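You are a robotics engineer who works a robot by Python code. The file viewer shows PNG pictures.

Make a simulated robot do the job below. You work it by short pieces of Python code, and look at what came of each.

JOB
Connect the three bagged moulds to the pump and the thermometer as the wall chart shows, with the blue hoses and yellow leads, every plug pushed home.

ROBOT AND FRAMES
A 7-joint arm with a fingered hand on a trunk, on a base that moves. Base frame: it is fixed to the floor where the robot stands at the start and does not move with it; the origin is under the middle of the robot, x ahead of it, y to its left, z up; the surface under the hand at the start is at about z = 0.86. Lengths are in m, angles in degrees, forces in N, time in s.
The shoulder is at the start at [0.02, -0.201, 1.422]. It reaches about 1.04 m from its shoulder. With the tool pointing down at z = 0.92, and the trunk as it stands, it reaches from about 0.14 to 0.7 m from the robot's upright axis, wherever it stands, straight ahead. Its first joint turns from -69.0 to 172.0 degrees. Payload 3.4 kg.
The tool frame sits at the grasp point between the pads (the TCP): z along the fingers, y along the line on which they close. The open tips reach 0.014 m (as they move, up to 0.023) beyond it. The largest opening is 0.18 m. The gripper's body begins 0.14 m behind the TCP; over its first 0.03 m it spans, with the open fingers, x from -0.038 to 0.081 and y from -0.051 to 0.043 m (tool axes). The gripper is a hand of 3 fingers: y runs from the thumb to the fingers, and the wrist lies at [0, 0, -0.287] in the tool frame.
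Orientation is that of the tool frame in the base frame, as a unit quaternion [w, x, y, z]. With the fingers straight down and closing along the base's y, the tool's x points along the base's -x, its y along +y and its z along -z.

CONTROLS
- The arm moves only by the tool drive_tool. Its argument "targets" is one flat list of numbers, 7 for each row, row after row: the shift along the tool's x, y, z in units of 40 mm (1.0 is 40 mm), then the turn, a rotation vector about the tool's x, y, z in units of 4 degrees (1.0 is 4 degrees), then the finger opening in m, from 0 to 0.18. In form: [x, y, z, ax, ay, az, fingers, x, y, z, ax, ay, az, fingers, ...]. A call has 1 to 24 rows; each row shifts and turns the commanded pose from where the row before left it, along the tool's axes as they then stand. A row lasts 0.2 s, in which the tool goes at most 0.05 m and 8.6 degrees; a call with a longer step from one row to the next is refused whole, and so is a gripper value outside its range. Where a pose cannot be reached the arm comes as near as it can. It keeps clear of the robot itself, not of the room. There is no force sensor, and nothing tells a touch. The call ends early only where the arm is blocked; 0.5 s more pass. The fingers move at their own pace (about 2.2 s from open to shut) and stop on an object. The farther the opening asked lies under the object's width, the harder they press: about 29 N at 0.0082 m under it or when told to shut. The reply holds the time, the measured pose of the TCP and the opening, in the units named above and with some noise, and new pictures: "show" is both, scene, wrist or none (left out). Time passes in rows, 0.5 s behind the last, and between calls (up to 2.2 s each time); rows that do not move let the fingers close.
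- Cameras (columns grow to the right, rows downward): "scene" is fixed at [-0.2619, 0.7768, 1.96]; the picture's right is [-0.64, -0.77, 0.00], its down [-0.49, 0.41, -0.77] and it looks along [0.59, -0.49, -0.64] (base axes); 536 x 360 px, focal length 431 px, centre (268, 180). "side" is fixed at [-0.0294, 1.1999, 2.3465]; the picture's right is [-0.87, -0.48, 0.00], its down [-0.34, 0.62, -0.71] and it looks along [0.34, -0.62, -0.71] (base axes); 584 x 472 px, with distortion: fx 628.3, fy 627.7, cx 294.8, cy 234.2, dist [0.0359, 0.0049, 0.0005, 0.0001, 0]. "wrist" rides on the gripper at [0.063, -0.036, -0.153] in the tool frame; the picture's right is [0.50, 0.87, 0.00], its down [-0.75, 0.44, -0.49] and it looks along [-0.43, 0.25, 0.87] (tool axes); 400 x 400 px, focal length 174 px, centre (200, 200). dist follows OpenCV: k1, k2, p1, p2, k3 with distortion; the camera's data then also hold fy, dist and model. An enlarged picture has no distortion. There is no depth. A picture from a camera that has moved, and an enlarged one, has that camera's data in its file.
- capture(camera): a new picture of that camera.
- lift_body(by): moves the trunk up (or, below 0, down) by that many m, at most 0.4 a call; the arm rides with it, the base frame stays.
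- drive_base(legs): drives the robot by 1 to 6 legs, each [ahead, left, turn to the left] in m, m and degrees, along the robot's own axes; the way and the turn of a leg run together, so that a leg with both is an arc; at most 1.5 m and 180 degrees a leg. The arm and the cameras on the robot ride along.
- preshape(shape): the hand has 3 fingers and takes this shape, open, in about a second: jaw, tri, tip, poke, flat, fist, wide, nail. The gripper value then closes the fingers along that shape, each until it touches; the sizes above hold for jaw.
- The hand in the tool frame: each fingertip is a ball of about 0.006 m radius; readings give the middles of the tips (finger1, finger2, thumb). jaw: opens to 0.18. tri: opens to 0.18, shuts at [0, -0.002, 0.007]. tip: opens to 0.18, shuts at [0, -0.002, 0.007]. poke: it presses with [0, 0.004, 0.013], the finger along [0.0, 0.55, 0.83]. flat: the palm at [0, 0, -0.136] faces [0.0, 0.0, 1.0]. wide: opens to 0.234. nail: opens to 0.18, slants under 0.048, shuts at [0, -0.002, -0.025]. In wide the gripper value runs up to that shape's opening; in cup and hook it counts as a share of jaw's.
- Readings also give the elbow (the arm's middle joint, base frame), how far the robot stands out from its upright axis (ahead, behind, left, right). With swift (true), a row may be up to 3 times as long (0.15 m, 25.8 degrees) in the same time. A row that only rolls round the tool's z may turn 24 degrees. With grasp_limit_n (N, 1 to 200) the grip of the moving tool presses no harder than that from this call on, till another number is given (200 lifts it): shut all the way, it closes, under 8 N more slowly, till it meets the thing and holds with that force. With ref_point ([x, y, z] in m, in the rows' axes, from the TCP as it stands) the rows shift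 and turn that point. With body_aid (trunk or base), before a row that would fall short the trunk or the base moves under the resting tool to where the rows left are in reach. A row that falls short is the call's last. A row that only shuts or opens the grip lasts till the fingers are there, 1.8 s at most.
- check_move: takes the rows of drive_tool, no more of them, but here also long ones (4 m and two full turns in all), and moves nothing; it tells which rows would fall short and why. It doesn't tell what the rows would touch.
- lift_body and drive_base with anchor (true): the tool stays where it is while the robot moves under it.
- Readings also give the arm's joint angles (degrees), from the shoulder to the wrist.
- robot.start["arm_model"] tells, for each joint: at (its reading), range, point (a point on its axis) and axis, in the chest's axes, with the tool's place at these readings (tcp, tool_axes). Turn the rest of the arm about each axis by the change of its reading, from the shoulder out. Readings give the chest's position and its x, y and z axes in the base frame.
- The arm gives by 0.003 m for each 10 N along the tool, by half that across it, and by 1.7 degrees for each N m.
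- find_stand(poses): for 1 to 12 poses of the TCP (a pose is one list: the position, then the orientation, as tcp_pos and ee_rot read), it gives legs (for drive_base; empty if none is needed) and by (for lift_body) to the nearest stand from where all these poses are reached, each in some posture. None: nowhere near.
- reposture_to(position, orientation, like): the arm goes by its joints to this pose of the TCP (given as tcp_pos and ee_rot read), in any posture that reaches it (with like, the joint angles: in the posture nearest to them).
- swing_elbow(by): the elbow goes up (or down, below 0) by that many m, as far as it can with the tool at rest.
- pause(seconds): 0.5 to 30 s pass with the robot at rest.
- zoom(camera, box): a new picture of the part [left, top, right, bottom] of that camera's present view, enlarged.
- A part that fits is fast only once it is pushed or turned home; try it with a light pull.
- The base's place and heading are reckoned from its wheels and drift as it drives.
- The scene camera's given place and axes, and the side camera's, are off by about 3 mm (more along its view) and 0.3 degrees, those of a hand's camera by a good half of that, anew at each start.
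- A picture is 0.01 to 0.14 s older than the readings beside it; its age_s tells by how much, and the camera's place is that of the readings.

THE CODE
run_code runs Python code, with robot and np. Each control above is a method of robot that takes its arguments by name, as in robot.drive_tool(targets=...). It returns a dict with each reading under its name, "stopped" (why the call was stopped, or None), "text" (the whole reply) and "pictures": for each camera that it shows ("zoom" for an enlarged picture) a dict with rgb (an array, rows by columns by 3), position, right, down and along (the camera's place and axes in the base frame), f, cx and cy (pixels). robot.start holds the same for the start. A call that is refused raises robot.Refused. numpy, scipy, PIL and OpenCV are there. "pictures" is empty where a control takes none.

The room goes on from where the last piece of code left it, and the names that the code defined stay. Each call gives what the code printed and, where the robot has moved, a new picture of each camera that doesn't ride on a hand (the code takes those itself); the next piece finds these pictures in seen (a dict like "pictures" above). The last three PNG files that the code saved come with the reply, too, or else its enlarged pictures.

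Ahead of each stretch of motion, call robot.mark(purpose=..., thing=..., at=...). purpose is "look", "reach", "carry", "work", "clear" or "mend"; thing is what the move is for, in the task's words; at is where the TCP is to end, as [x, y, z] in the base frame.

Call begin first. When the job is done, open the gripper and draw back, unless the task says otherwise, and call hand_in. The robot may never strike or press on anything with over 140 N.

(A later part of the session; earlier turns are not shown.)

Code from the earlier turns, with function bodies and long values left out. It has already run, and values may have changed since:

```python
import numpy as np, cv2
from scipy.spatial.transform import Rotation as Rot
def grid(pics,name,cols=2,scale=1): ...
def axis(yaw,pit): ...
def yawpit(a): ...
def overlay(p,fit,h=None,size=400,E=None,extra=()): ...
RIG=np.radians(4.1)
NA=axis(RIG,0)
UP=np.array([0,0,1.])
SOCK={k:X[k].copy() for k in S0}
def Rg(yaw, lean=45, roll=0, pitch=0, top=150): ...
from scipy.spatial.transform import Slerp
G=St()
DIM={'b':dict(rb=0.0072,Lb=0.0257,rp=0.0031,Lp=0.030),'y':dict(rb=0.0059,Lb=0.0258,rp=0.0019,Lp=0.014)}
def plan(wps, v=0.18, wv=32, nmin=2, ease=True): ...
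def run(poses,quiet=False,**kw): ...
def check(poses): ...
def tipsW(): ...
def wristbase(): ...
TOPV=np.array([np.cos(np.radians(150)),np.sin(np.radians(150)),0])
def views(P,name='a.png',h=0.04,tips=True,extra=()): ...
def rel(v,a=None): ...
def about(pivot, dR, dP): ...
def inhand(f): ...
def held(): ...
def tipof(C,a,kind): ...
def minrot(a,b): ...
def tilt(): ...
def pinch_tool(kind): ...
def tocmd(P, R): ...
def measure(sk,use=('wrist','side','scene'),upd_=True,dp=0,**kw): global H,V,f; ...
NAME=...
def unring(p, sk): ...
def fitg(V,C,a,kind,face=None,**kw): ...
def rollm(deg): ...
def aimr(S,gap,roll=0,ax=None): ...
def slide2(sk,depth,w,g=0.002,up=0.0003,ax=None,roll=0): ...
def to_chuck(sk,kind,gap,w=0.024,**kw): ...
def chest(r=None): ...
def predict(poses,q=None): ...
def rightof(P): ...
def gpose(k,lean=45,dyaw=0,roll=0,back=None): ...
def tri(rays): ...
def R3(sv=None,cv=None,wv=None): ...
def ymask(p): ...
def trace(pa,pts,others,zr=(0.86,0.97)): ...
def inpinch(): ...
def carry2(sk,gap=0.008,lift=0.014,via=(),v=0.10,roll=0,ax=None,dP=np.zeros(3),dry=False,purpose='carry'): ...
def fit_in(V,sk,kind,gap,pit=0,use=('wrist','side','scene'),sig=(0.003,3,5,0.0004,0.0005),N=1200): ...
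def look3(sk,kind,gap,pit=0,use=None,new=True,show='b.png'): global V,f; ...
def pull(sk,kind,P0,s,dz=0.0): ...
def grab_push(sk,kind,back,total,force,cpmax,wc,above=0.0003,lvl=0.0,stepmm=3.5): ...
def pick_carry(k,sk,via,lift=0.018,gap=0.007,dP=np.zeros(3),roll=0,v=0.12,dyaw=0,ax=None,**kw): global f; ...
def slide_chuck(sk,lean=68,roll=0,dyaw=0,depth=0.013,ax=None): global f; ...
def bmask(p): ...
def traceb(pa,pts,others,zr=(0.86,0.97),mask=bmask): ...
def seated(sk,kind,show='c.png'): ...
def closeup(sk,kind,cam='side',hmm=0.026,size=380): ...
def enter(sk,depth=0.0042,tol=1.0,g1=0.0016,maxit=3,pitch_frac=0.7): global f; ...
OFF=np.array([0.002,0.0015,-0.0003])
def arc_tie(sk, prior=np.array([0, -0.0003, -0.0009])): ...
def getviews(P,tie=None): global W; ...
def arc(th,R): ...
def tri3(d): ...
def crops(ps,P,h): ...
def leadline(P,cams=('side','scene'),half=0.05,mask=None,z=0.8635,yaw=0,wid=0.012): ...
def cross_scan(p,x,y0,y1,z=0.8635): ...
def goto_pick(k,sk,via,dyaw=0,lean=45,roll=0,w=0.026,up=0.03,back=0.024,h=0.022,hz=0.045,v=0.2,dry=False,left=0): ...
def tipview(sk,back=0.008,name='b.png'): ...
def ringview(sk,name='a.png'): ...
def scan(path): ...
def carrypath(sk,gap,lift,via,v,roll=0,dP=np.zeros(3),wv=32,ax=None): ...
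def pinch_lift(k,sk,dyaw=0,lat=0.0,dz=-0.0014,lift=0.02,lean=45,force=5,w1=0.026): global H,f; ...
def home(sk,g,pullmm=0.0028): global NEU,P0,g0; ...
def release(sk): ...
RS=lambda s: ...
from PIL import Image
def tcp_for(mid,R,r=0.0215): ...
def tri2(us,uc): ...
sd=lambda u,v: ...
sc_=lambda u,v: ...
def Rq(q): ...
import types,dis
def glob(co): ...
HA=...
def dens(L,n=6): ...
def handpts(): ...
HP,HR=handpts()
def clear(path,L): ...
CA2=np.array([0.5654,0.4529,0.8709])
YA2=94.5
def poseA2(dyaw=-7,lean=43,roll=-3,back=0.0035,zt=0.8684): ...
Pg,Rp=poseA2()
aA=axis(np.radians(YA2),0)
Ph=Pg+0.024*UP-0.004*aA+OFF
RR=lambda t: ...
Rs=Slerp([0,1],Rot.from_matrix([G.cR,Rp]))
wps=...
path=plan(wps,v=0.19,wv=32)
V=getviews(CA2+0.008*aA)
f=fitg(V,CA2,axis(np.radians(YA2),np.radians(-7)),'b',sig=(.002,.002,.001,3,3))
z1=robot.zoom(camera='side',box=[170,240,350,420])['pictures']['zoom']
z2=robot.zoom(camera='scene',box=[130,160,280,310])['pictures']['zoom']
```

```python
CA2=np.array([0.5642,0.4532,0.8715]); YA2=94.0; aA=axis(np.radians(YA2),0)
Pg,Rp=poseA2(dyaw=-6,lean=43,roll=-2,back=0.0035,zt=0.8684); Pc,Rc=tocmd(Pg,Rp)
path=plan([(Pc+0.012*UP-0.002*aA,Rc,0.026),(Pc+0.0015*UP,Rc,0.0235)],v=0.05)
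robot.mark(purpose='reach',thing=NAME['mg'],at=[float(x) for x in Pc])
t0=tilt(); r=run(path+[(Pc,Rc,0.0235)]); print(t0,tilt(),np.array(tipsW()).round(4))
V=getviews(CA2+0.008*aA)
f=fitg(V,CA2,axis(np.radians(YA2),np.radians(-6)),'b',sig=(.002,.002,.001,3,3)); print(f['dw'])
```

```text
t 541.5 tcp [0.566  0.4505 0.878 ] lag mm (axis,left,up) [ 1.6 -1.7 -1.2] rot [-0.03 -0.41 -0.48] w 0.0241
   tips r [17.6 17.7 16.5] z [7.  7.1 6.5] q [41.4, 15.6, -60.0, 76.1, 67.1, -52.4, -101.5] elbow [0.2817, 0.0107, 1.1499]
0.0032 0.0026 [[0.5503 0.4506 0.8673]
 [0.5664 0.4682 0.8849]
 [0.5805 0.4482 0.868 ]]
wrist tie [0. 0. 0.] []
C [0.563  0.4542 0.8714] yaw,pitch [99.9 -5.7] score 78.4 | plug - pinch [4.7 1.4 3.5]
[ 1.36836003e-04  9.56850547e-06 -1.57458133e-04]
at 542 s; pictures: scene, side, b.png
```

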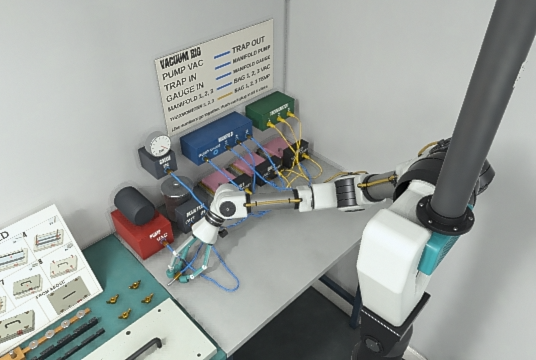

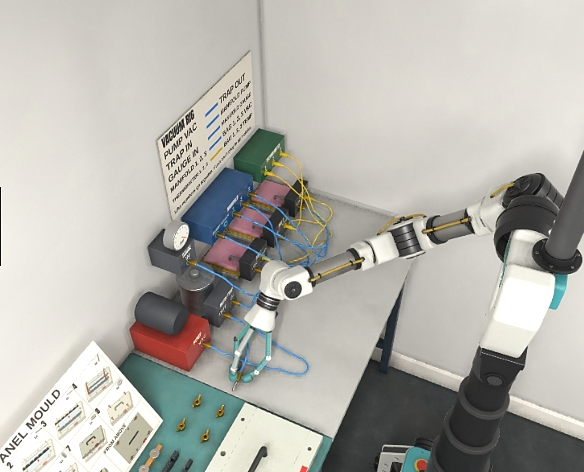

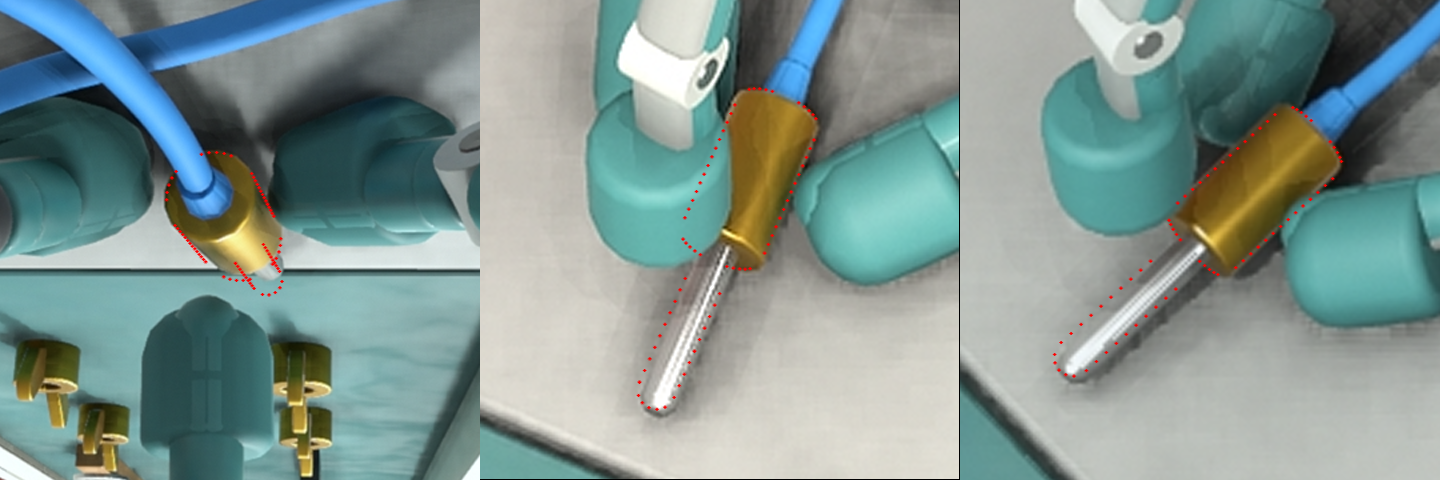

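```python
C_,a_=f['C'].copy(),f['a'].copy()
Pn,Rn=about(G.p+G.R@pinch_tool('b'),Rot.from_euler('z',2,degrees=True).as_matrix(),np.array([-0.0003,0.0008,0.0003]))
robot.mark(purpose='reach',thing=NAME['mg'],at=[float(x) for x in Pn])
t0=tilt(); r=run([(Pn,Rn,0.006),(Pn,Rn,0.006),(Pn,Rn,0.006)],grasp_limit_n=6); print(t0,tilt(),np.array(tipsW()).round(4))
H=dict(C=G.R.T@(C_+np.array([0.001,0,0])-G.p),a=G.R.T@axis(np.radians(97),np.radians(-5)),kind='b')
robot.mark(purpose='carry',thing=NAME['mg'],at=[float(x) for x in SOCK['mg']-0.05*NA])
r=run(plan([(G.cp+0.02*UP,G.cR,G.cw)],v=0.055))
f=measure(None,show='b.png',sig=(0.002,0.002,0.002,6,6)); inpinch()
```

```text
t 542.7 tcp [0.5651 0.451  0.878 ] lag mm (axis,left,up) [ 1.  -1.9 -1.5] rot [ 0.02 -0.27 -0.16] w 0.0148
   tips r [12.8 11.2 11.6] z [7.6 6.6 7.4] q [42.4, 15.0, -60.0, 74.2, 70.0, -53.4, -105.5] elbow [0.2884, 0.0126, 1.1529]
0.0026 0.0029 [[0.5538 0.4523 0.8684]
 [0.5647 0.4637 0.8808]
 [0.5753 0.4516 0.8688]]
t 543.9 tcp [0.5652 0.4515 0.8961] lag mm (axis,left,up) [ 1.1 -1.4 -3.4] rot [-0.27 -0.19 -0.13] w 0.0139
   tips r [12.8 10.3 12.9] z [7.6 5.7 7.4] q [43.0, 16.1, -59.8, 77.3, 69.2, -55.0, -102.7] elbow [0.2902, 0.0065, 1.1564]
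wrist tie [0. 0. 0.] []
C [0.5634 0.4554 0.8886] yaw,pitch [ 99.  -16.8] score 68.9 | plug - pinch [2.8 0.2 2.8]
in hand change [ 0.3  0.7 -1.2] lean_eff 58.3 dw [-0.4 -0.  -0.2]
   plug-pinch [3.4 0.5 2.7] top finger-plug [ 5.  -2.  11.7]
at 544 s; pictures: scene, side, b.png
```

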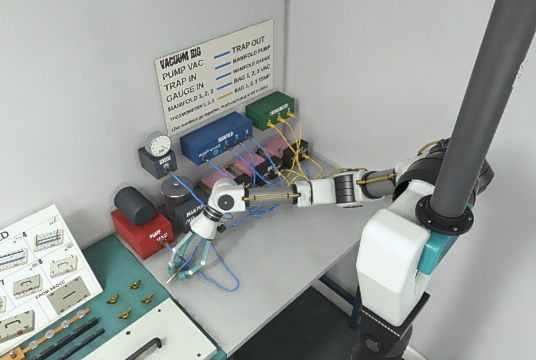

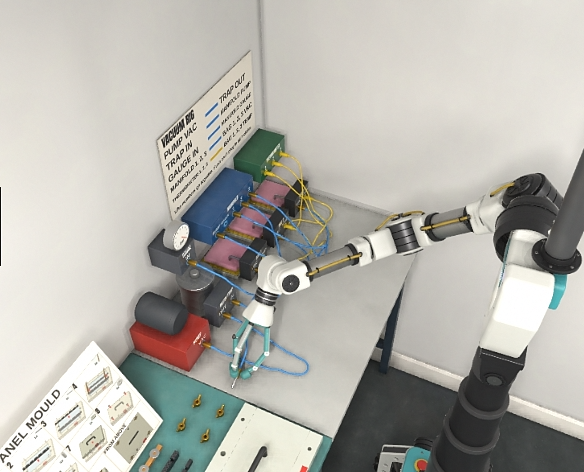

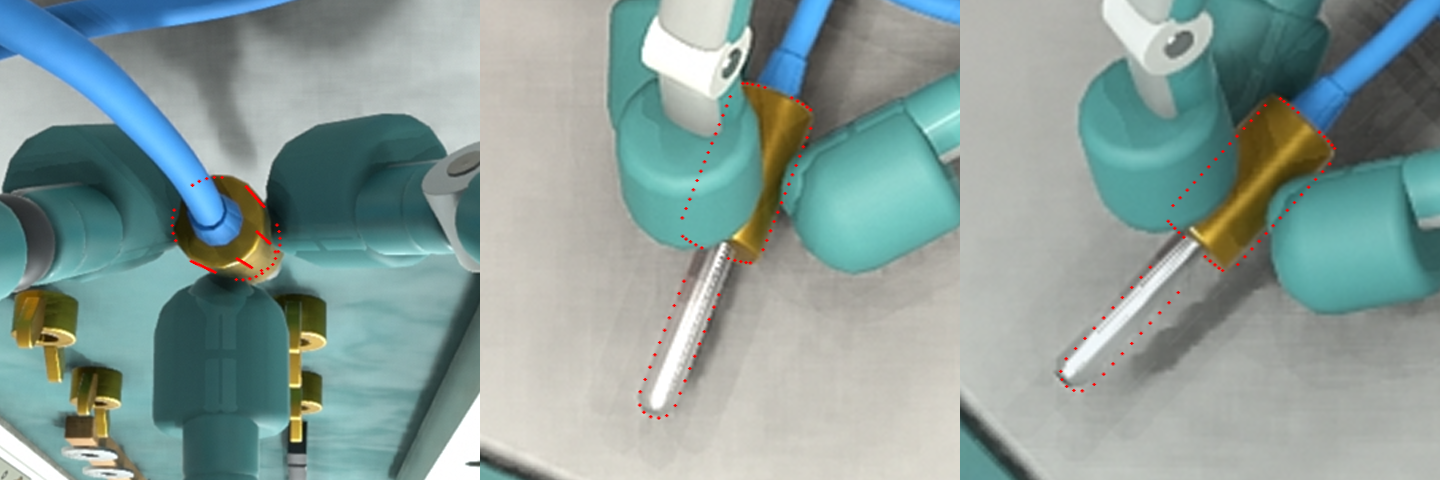

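```python
sk='mg'
Pe,Re=aimr(SOCK[sk],0.008)
# do the turn about the vertical, then level the plug
C_,a_=held(); y_,p_=yawpit(a_)
Rz=Rot.from_euler('z',np.radians(RIG if abs(RIG)>1 else np.degrees(RIG))-y_).as_matrix()
Re=minrot(Rz@a_,NA)@Rz@G.cR
print('lean',np.degrees(np.arccos(-Re[2,2])),'yaw',np.degrees(np.arctan2(Re[1,2],Re[0,2])),'top dir',Re@TOPV)
Rs=Slerp([0,1],Rot.from_matrix([G.cR,Re]))
wps=[(G.cp+np.array([-0.012,0,0.035]),RR(0.12),G.cw),(np.array([0.545,0.43,1.02]),RR(0.55),G.cw),(np.array([0.57,0.34,1.10]),RR(0.9),G.cw)]
path=plan(wps,v=0.12,wv=28); print(scan(path)); check(path); print(clear(path,HA[:9]))
```

```text
lean 59.70753133877207 yaw -4.271100981984874 top dir [ 0.5019347  -0.05136039  0.86337921]
(0.303064, 0.072964, array([ 15. ,  -0.7, -45.8, 110.4, -32.9, -81.1, -15.7]), array([0.127, 0.095, 1.055]), array([ 42. ,  20.4,  59.3, 110.5,  66.7,  81.1,  97.9]))
17 rows; every row is in reach
fingertips at the last pose, as now bent (base frame): [[0.572, 0.352, 1.088], [0.58, 0.34, 1.102], [0.573, 0.328, 1.088]]
[(24, 0), (33, 0), (48, 0), (65, 0), (82, 20), (83, 19), (85, 19), (83, 18), (82, 18), (82, 18), (83, 18), (83, 18), (83, 18), (84, 18), (86, 17), (87, 17), (89, 17)]
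at 544 s; pictures: scene, side
```

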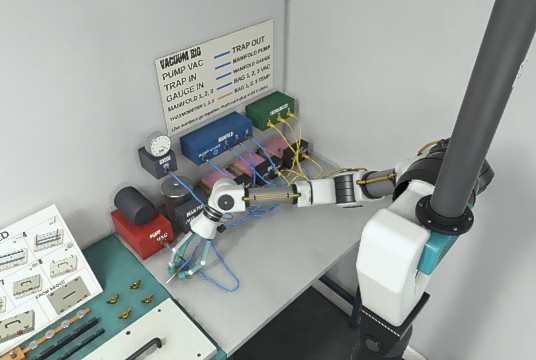

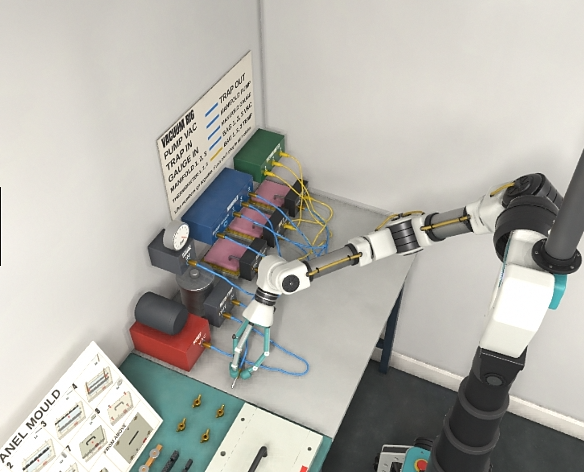

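```python
wps=[(G.cp+np.array([-0.012,0,0.035]),RR(0.12),G.cw),(np.array([0.555,0.425,1.02]),RR(0.55),G.cw),(np.array([0.595,0.34,1.10]),RR(0.9),G.cw)]
path=plan(wps,v=0.12,wv=28)
robot.mark(purpose='carry',thing=NAME[sk],at=[float(x) for x in SOCK[sk]-0.05*NA])
r=run(path)
z1=robot.zoom(camera='side',box=[150,200,370,420])['pictures']['zoom']
z2=robot.zoom(camera='scene',box=[130,130,310,310])['pictures']['zoom']
W=wristbase(); pw=robot.capture(camera='wrist')['pictures']['wrist']
grid([cv2.resize(z_['rgb'],(int(560*z_['rgb'].shape[1]/z_['rgb'].shape[0]),560),interpolation=cv2.INTER_CUBIC) for z_ in (z1,pw)],'c.png',2)
grid([cv2.resize(z2['rgb'],None,fx=1.6,fy=1.6,interpolation=cv2.INTER_CUBIC)],'a.png',1)
```

```text
t 547.8 tcp [0.5952 0.3401 1.098 ] lag mm (axis,left,up) [ 0.2  0.1 -2. ] rot [-0.22 -0.25 -0.24] w 0.0142
   tips r [12.8 10.5 12.9] z [7.6 6.6 7.4] q [16.2, -2.2, -43.7, 106.6, -32.9, -78.5, -16.5] elbow [0.1355, 0.1058, 1.0595]
at 548 s; pictures: scene, side, c.png, a.png
```

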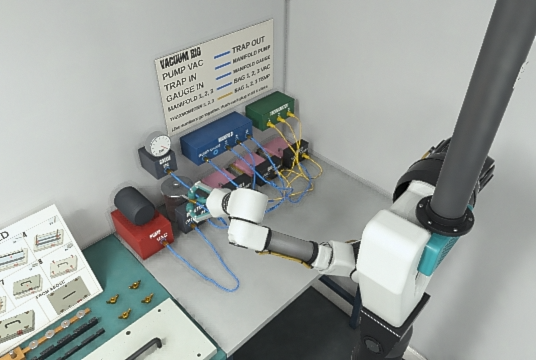

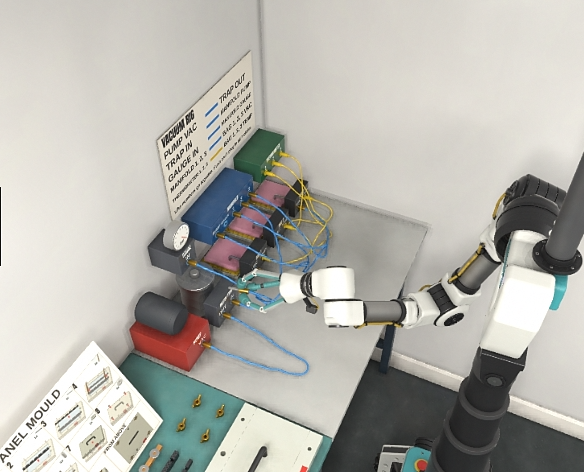

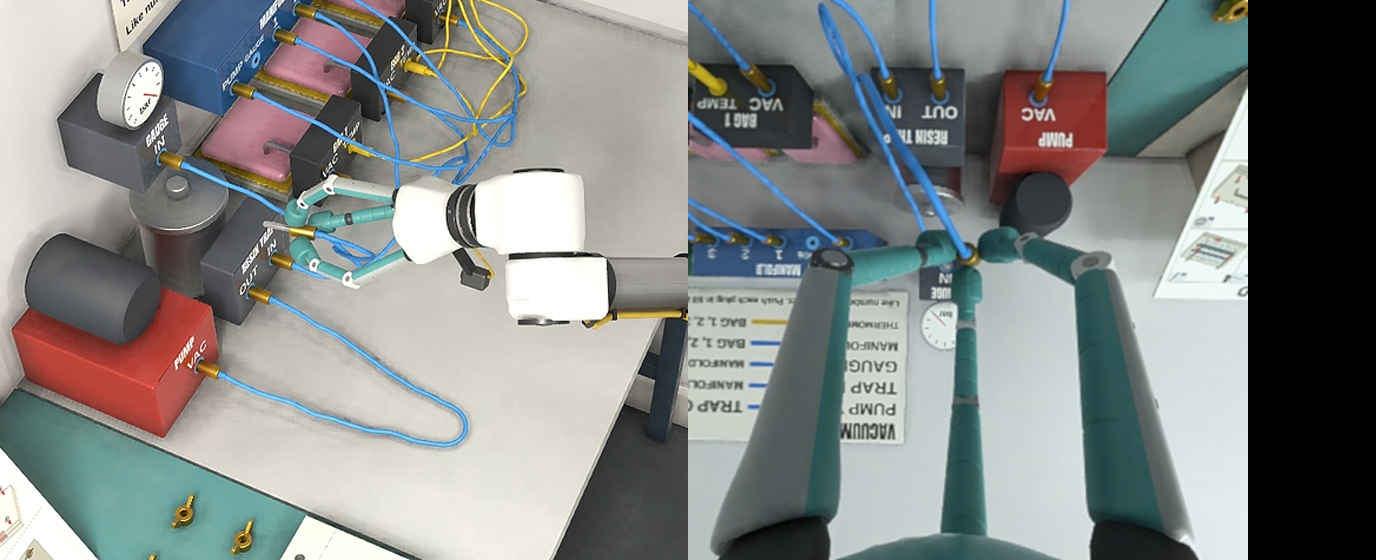

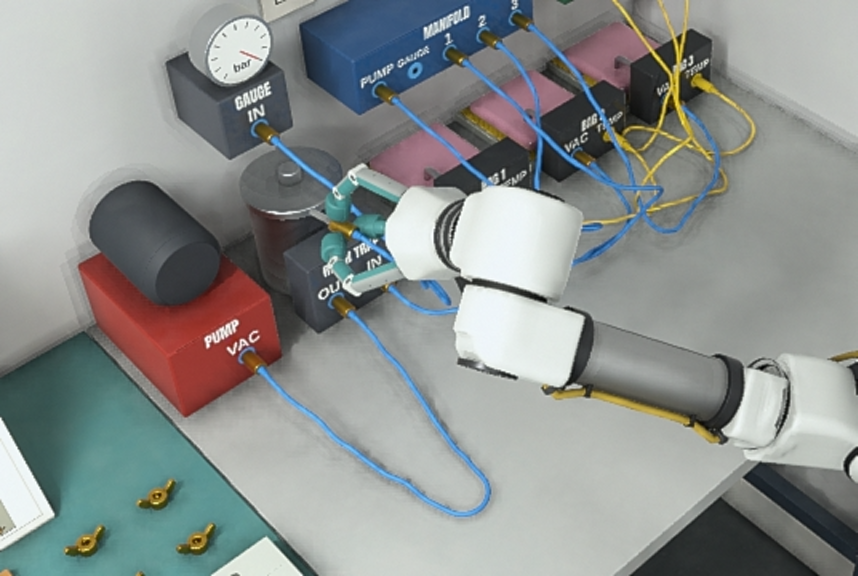

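```python
f=measure(None,use=('wrist','side','scene'),show='a.png',sig=(0.002,0.002,0.002,4,4)); inpinch()
Pe,Re=aimr(SOCK[sk],0.008); Pe=Pe+np.array([.001,.001,.0005])
Rs=Slerp([0,1],Rot.from_matrix([G.cR,Re]))
wps=[(np.array([0.635,0.22,1.108]),RR(0.5),G.cw),(np.array([0.70,0.125,1.095]),RR(0.9),G.cw),(Pe,Re,G.cw)]
path=plan(wps,v=0.12,wv=28); print(scan(path),Pe,'lean',np.degrees(np.arccos(-Re[2,2])),'yaw',np.degrees(np.arctan2(Re[1,2],Re[0,2])),'top dir',Re@TOPV)
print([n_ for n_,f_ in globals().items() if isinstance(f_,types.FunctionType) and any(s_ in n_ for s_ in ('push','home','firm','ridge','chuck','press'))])
```

```text
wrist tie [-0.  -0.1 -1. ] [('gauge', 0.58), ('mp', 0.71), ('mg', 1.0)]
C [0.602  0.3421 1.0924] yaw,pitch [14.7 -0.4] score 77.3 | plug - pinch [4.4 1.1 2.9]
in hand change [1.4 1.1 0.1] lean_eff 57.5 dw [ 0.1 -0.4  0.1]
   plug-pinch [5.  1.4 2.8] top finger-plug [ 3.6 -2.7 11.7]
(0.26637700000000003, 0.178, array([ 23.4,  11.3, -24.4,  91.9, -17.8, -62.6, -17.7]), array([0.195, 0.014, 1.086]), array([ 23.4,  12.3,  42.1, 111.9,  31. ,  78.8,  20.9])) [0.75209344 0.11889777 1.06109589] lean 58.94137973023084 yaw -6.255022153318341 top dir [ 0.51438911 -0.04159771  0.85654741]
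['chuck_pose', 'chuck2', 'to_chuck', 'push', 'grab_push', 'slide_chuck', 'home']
at 548 s; pictures: a.png
```

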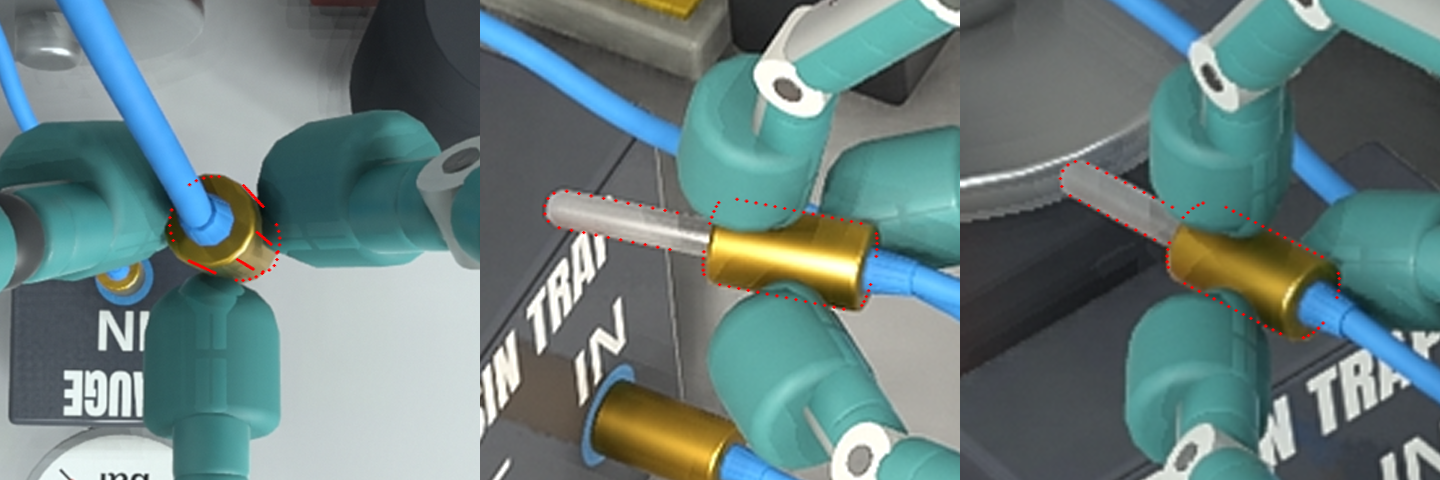

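```python
robot.mark(purpose='carry',thing=NAME[sk],at=[float(x) for x in Pe])
r=run(path+[path[-1]])
if G.w>0.0115:
    f=measure(sk,sig=(.003,.002,.002,5,6)); inpinch()
```

```text
t 551.6 tcp [0.7504 0.1183 1.058 ] lag mm (axis,left,up) [-1.7 -0.5 -3.1] rot [-0.31 -0.26 -0.24] w 0.0137
   tips r [12.8 11.1 12.9] z [7.6 6.4 7.4] q [22.8, 10.8, -24.5, 92.8, -19.5, -63.3, -17.4] elbow [0.193, 0.0133, 1.0834]
wrist tie [0. 0. 0.] []
C [0.7579 0.116  1.052 ] yaw,pitch [ -8.3 -11.7] score 55.5 | plug - pinch [ 4.5 -0.3  2.1]
tip - socket [-10.6 -11.6  -9.8] front-socket [-39.3  -5.3  -3.7]
in hand change [ 0.3 -2.4 -1.8] lean_eff 70.7 dw [-0.  -0.2 -0.1]
   plug-pinch [5.  0.1 2.1] top finger-plug [ 0.7  0.5 14.4]
at 552 s; pictures: scene, side, b.png
```

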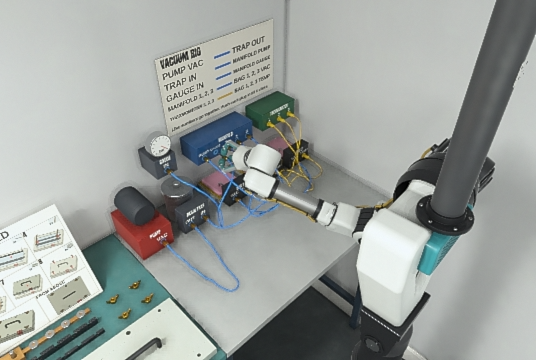

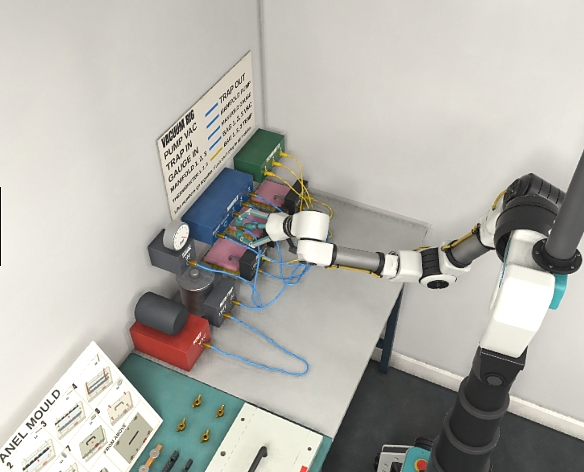

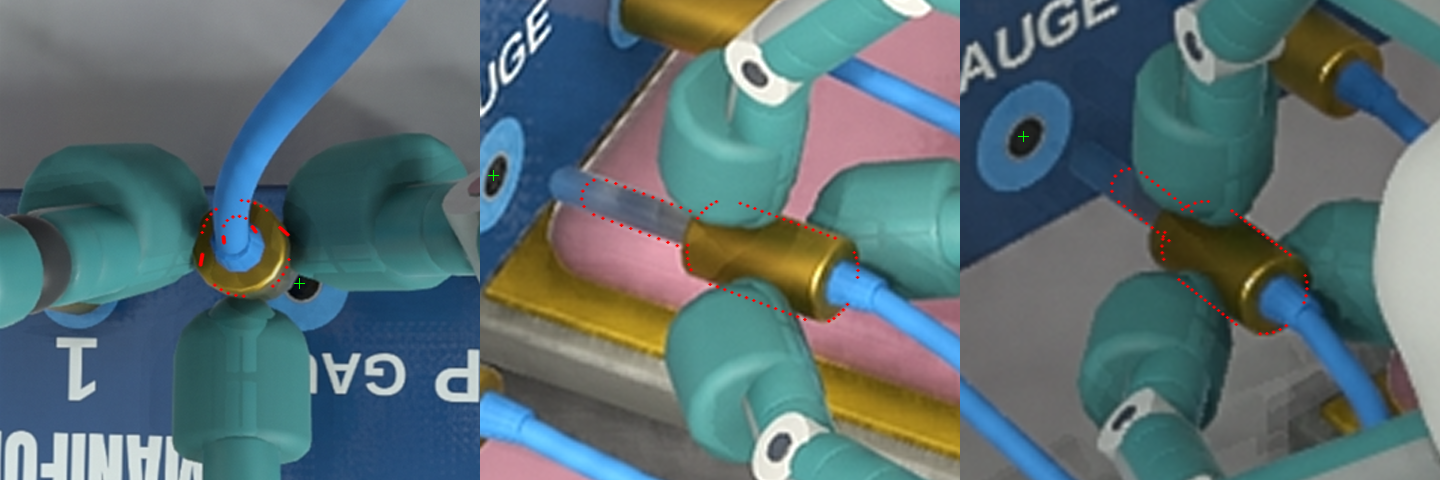

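```python
best=None
for y_,p_ in ((0,0),(-2,3),(2,-2)):
    ff=fitg(V,np.array([0.7578,0.1175,1.0535]),axis(np.radians(y_),np.radians(p_)),'b',face=SOCK[sk],extra=[SOCK[sk]],sig=(.002,.001,.001,2.5,2.5),show=None)
    if best is None or ff['score']>best['score']: best=ff
f=best; grid([overlay(p_,f,size=480,extra=[SOCK[sk]]) for p_ in V.values()],'b.png',3)
print(rel(tipof(f['C'],f['a'],'b')-SOCK[sk]),f['dw'])
```

```text
C [0.7572 0.1178 1.0543] yaw,pitch [ 1.2 -1. ] score 54.0 | plug - pinch [4.  0.7 3.6]
C [0.7572 0.1178 1.0543] yaw,pitch [ 1.1 -1. ] score 52.8 | plug - pinch [4.  0.7 3.6]
C [0.7572 0.1177 1.0543] yaw,pitch [ 1.2 -1.1] score 54.0 | plug - pinch [4.  0.6 3.5]
[-9.4 -3.   0.5] [0.00000000e+00 1.30713235e-04 3.85515941e-05]
at 552 s; pictures: b.png
```

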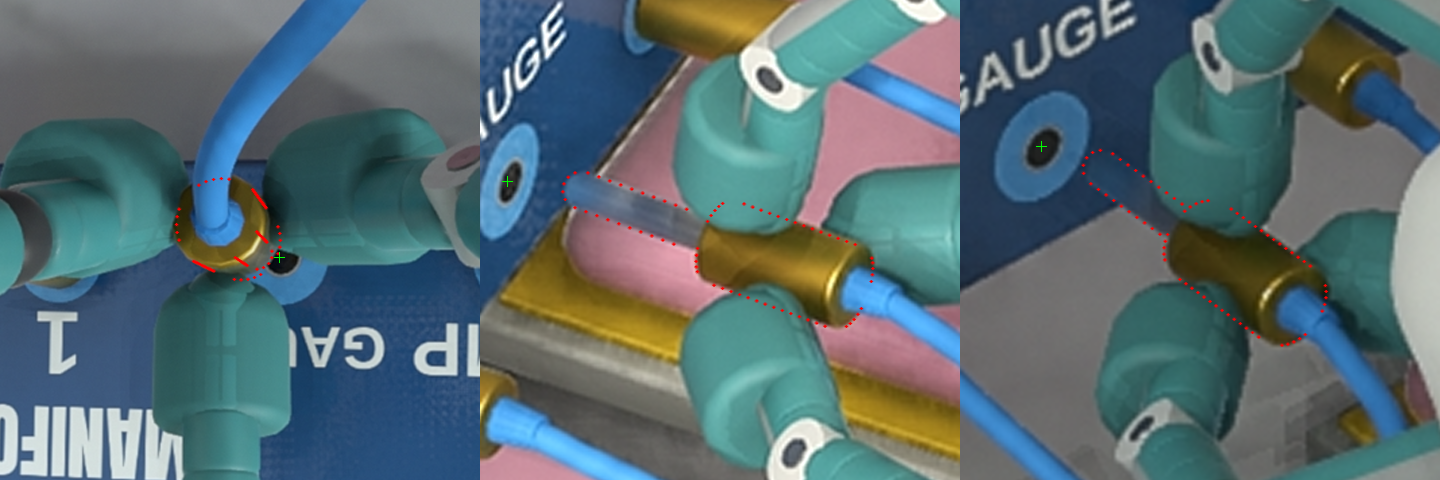

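```python
H=inhand(f)
r=slide2(sk,0.012,G.cw,g=0.004,up=0.0004); print(tilt())
f=measure(sk,show='a.png',sig=(.002,.001,.001,2.5,2.5)); inpinch()
```

```text
t 553.7 tcp [0.7703 0.1188 1.0578] lag mm (axis,left,up) [-3.1 -1.8 -2.3] rot [-0.1  -0.36 -0.37] w 0.015
   tips r [13.2 11.1 13.3] z [7.4 6.4 5.9] q [24.5, 11.9, -24.6, 89.8, -16.6, -58.8, -18.8] elbow [0.2015, 0.009, 1.0883]
0.0027
wrist tie [0. 0. 0.] []
C [0.7759 0.1207 1.054 ] yaw,pitch [ 1.4 -1.1] score 48.6 | plug - pinch [2.9 1.  3.1]
tip - socket [ 9.5 -1.2  0.1] front-socket [-20.4   0.2   0.7]
in hand change [-1.8 -0.4 -0.2] lean_eff 60.9 dw [0.  0.1 0.1]
   plug-pinch [2.7 0.7 3.5] top finger-plug [ 5.8 -1.3 12. ]
at 554 s; pictures: scene, side, a.png
```

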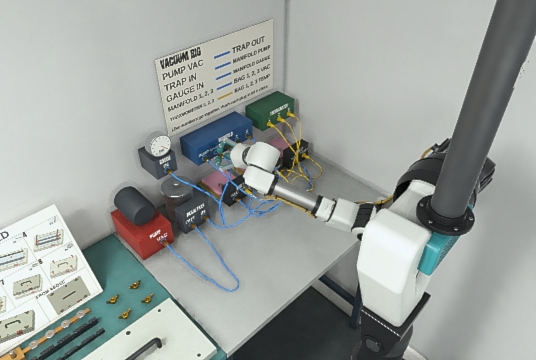

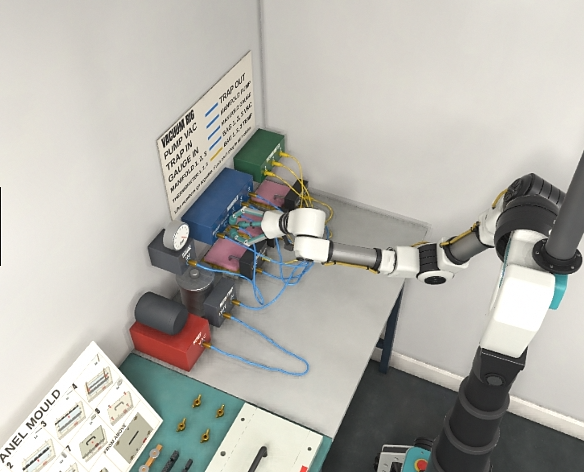

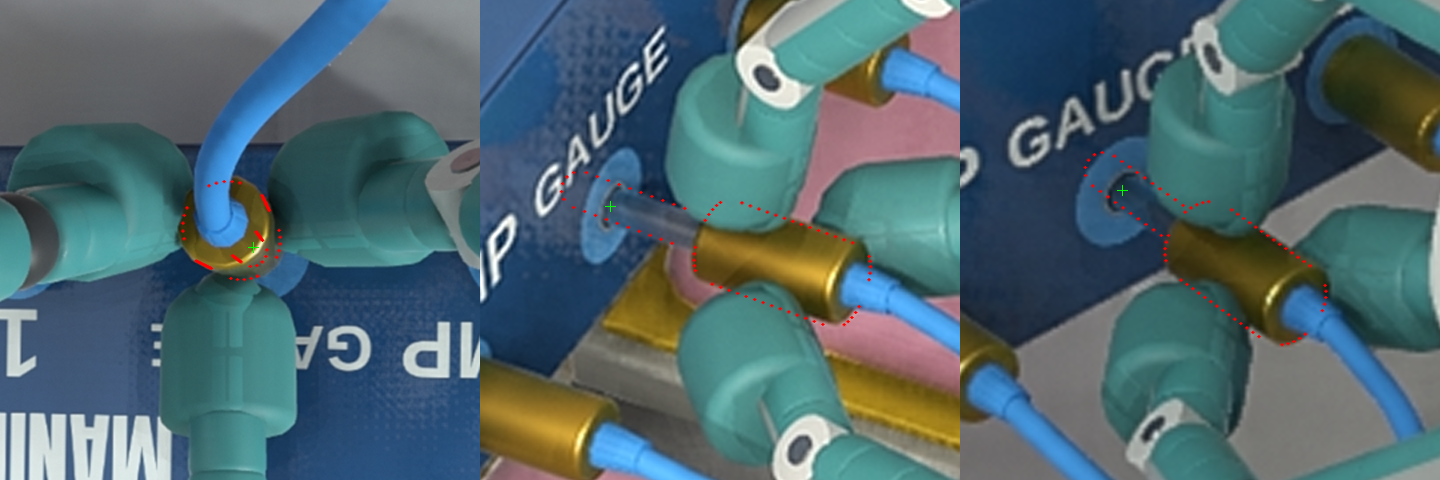

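```python
gap=-rel(f['C']+f['a']*DIM['b']['Lb']/2-SOCK[sk])[0]/1000
r=to_chuck(sk,'b',gap+0.0005,w=0.026,back=0.0065,up=-0.0015,lean=68,roll=0,dyaw=-2); print(r['stands out'])
g=look3(sk,'b',gap,pit=1)
```

```text
t 556.3 tcp [0.764  0.1188 1.0514] lag mm (axis,left,up) [-1.5 -1.  -3.1] rot [-0.28 -0.33 -0.21] w 0.0274
   tips r [18.5 18.7 19.1] z [7.1 6.7 6.9] q [18.5, 15.0, -23.7, 91.2, -19.4, -44.6, -17.0] elbow [0.1691, -0.0171, 1.0749]
[0.797, 0.278, 0.256, 0.367]
wrist tie [0. 0. 0.] []
gap 19.0 yaw,pit [3.1 2.1] mouth [0.5 0.5] score 44.3 | centroid along -7.4 off plug [-2.2 -0.9] off socket [-1.  -1.8] cmd-meas [1.9 1.5 0.7] tilt 0.0028
at 556 s; pictures: scene, side, b.png
```

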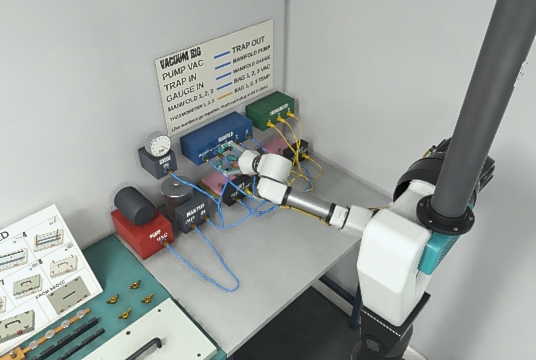

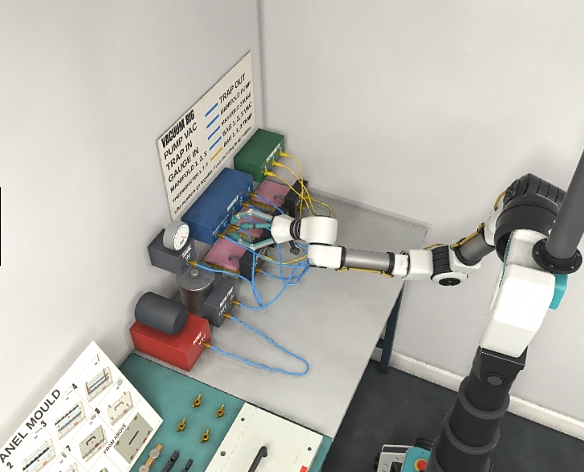

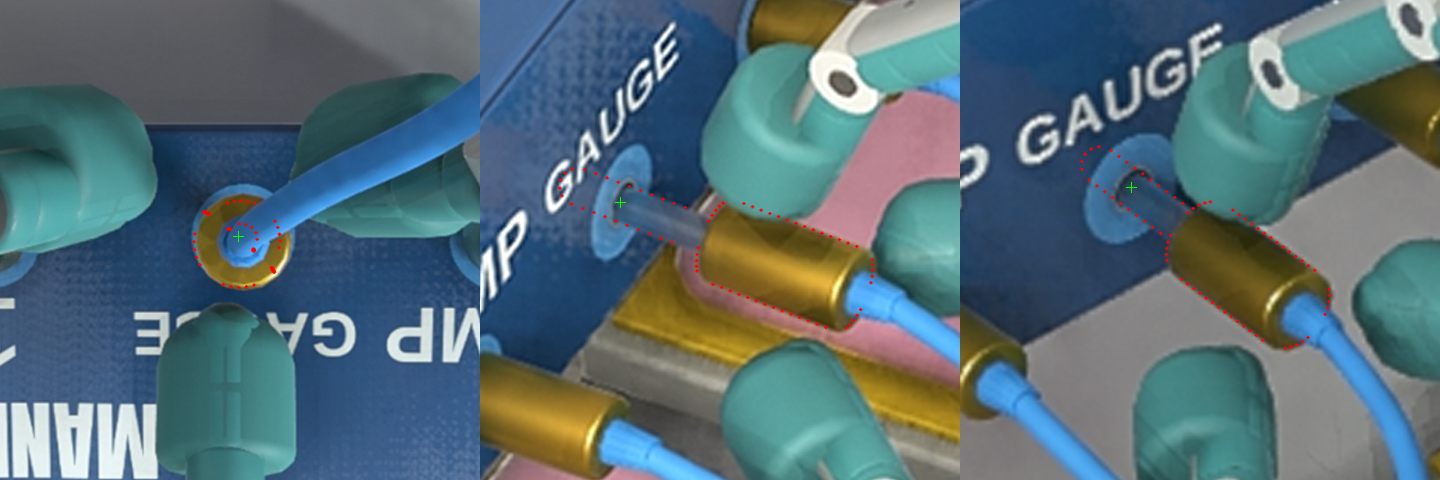

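```python
g=home(sk,g)
```

```text
t 559.9 tcp [0.787  0.123  1.0547] lag mm (axis,left,up) [-10.4   1.7  -0.4] rot [-0.11 -0.4  -0.27] w 0.019
   tips r [ 9.9  9.5 12.1] z [6.2 5.4 5.7] q [22.4, 14.2, -24.0, 85.4, -18.4, -42.5, -17.1] elbow [0.1916, -0.0065, 1.0878]
wrist tie [0. 0. 0.] []
gap 1.3 yaw,pit [ 3.7 -0.4] mouth [0.3 0.6] score 42.5 | centroid along -1.2 off plug [0.8 0.8] off socket [1.2 1.5] cmd-meas [10.2 -0.8 -2. ] tilt -0.001
wrist tie [0. 0. 0.] []
gap 1.3 yaw,pit [4.1 0. ] mouth [0.4 0.7] score 40.2 | centroid along -3.7 off plug [ 0.3 -0.1] off socket [0.8 0.6] cmd-meas [-1.4  0.8 -0.2] tilt 0.0032
pull tilt 0.0004000000000000002
at 561 s; pictures: scene, side, a.png, b.png
```

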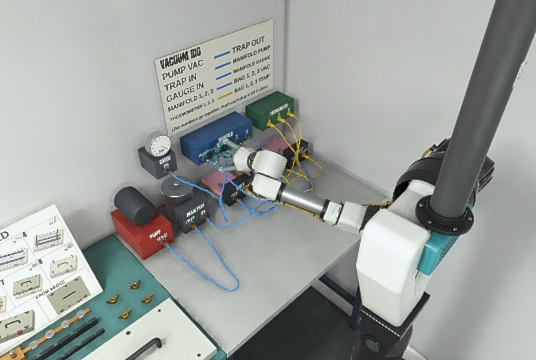

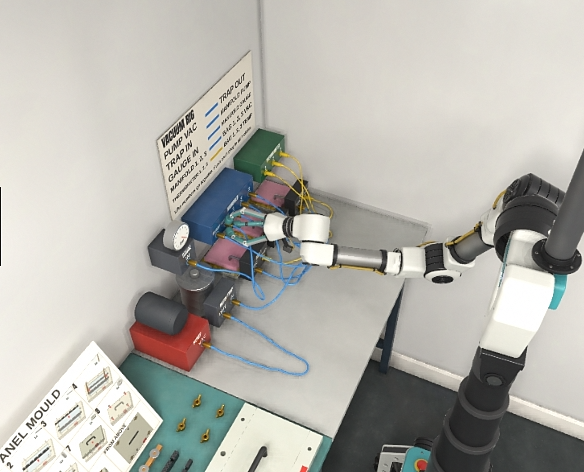

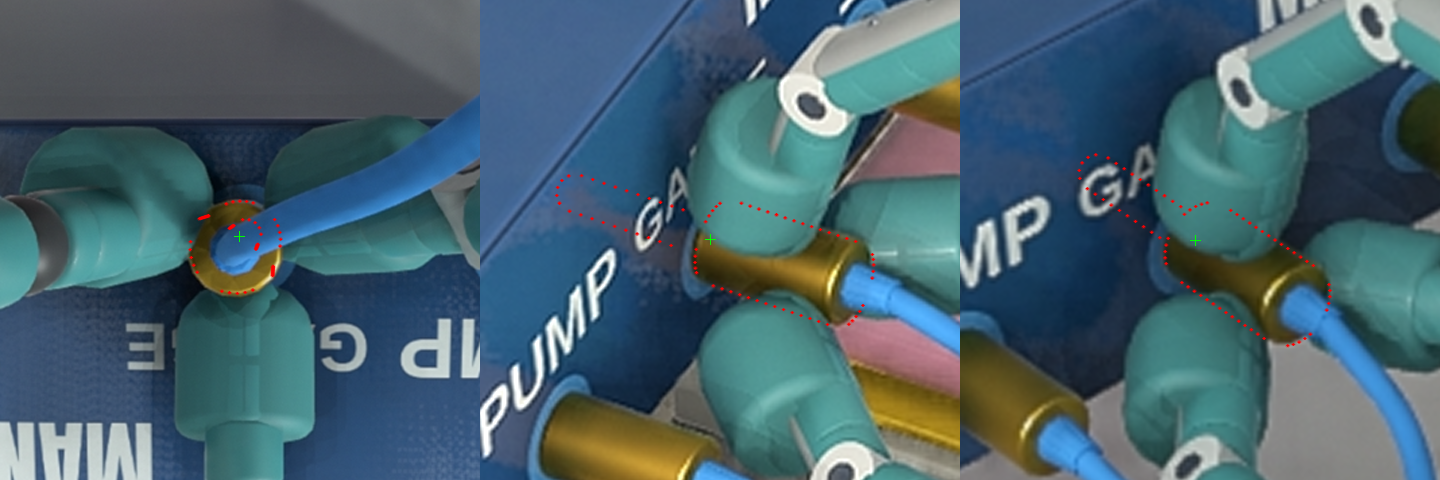

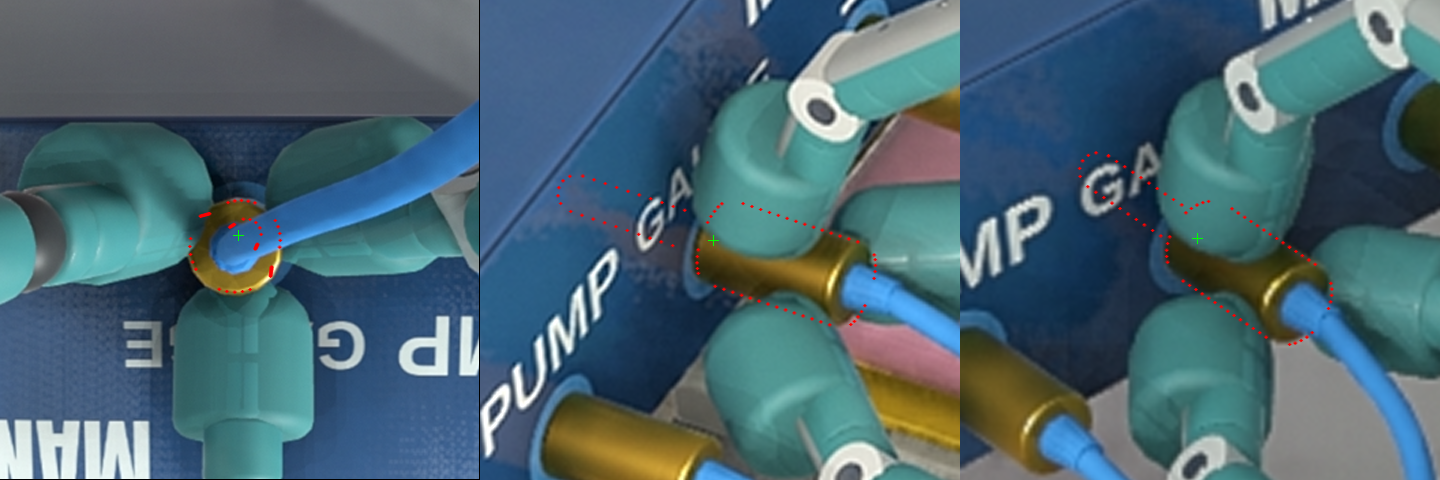

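```python
W=wristbase(); pw=robot.capture(camera='wrist')['pictures']['wrist']
Image.fromarray(pw['rgb']).resize((800,800),Image.LANCZOS).save('b.png')
z1=robot.zoom(camera='side',box=[185,195,325,325])['pictures']['zoom']
z2=robot.zoom(camera='scene',box=[160,125,290,235])['pictures']['zoom']
grid([cv2.resize(z_['rgb'],(int(620*z_['rgb'].shape[1]/z_['rgb'].shape[0]),620),interpolation=cv2.INTER_CUBIC) for z_ in (z1,z2)],'c.png',2)
```

```text
at 561 s; pictures: b.png, c.png
```

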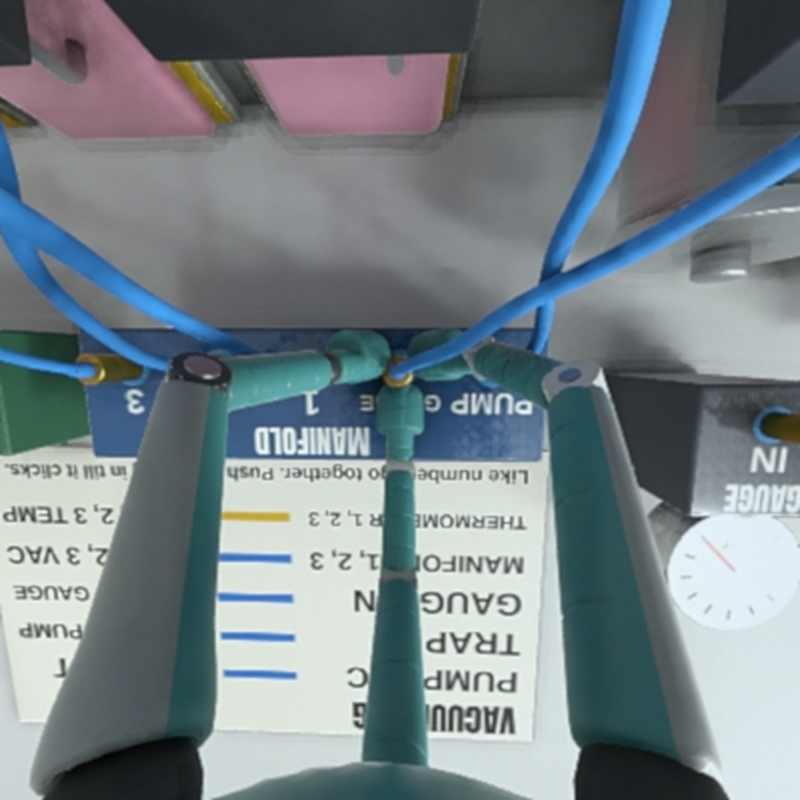

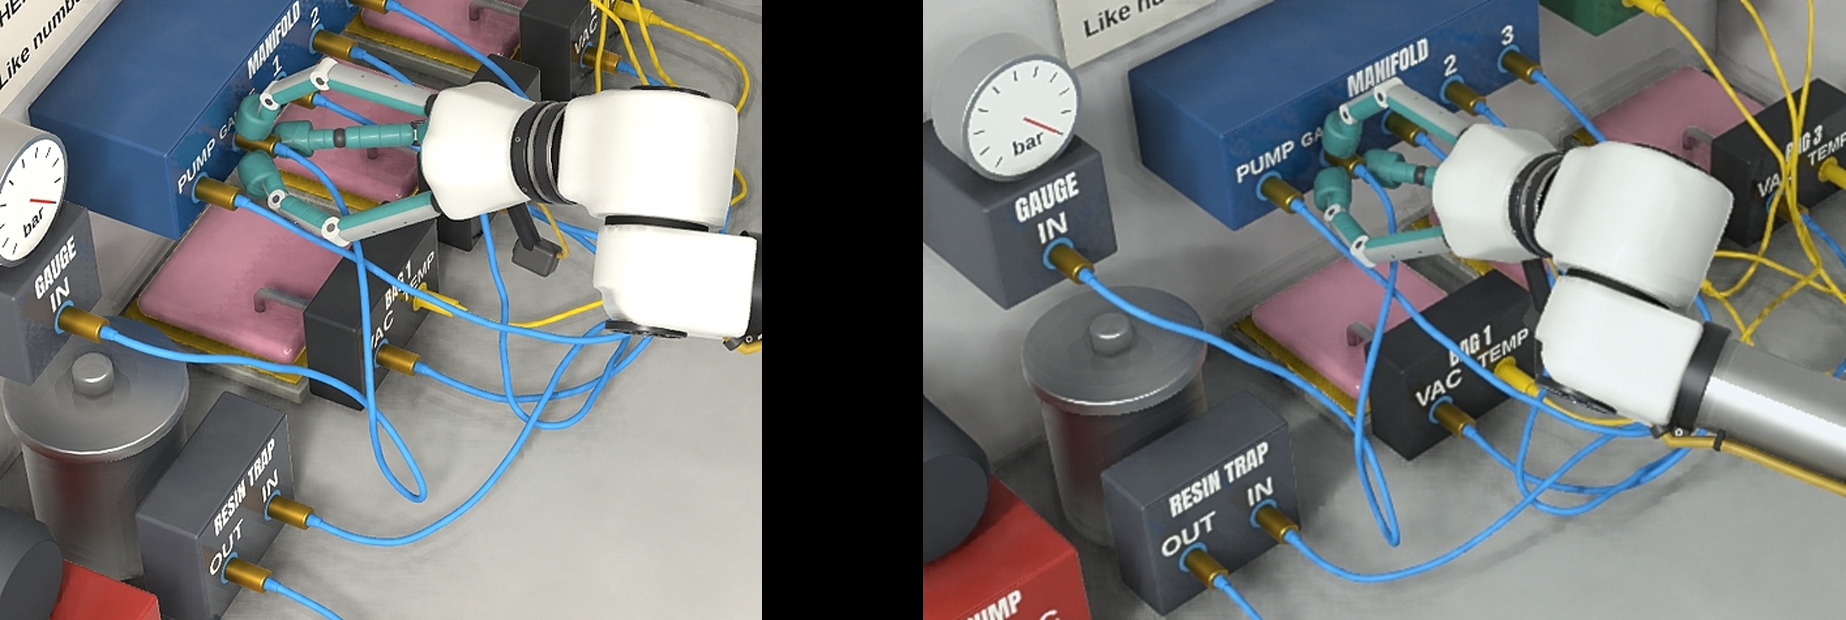

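```python
ims=[]
for s_ in ('mp','mg','m2','gauge'):
    ims+=seated(s_,'b',show=None)
grid(ims,'c.png',4)
```

```text
mp gap 1.6 33.8
mg gap 1.4 26.8
m2 gap 1.4 28.3
gauge gap 1.1 42.8
at 561 s; pictures: c.png
```

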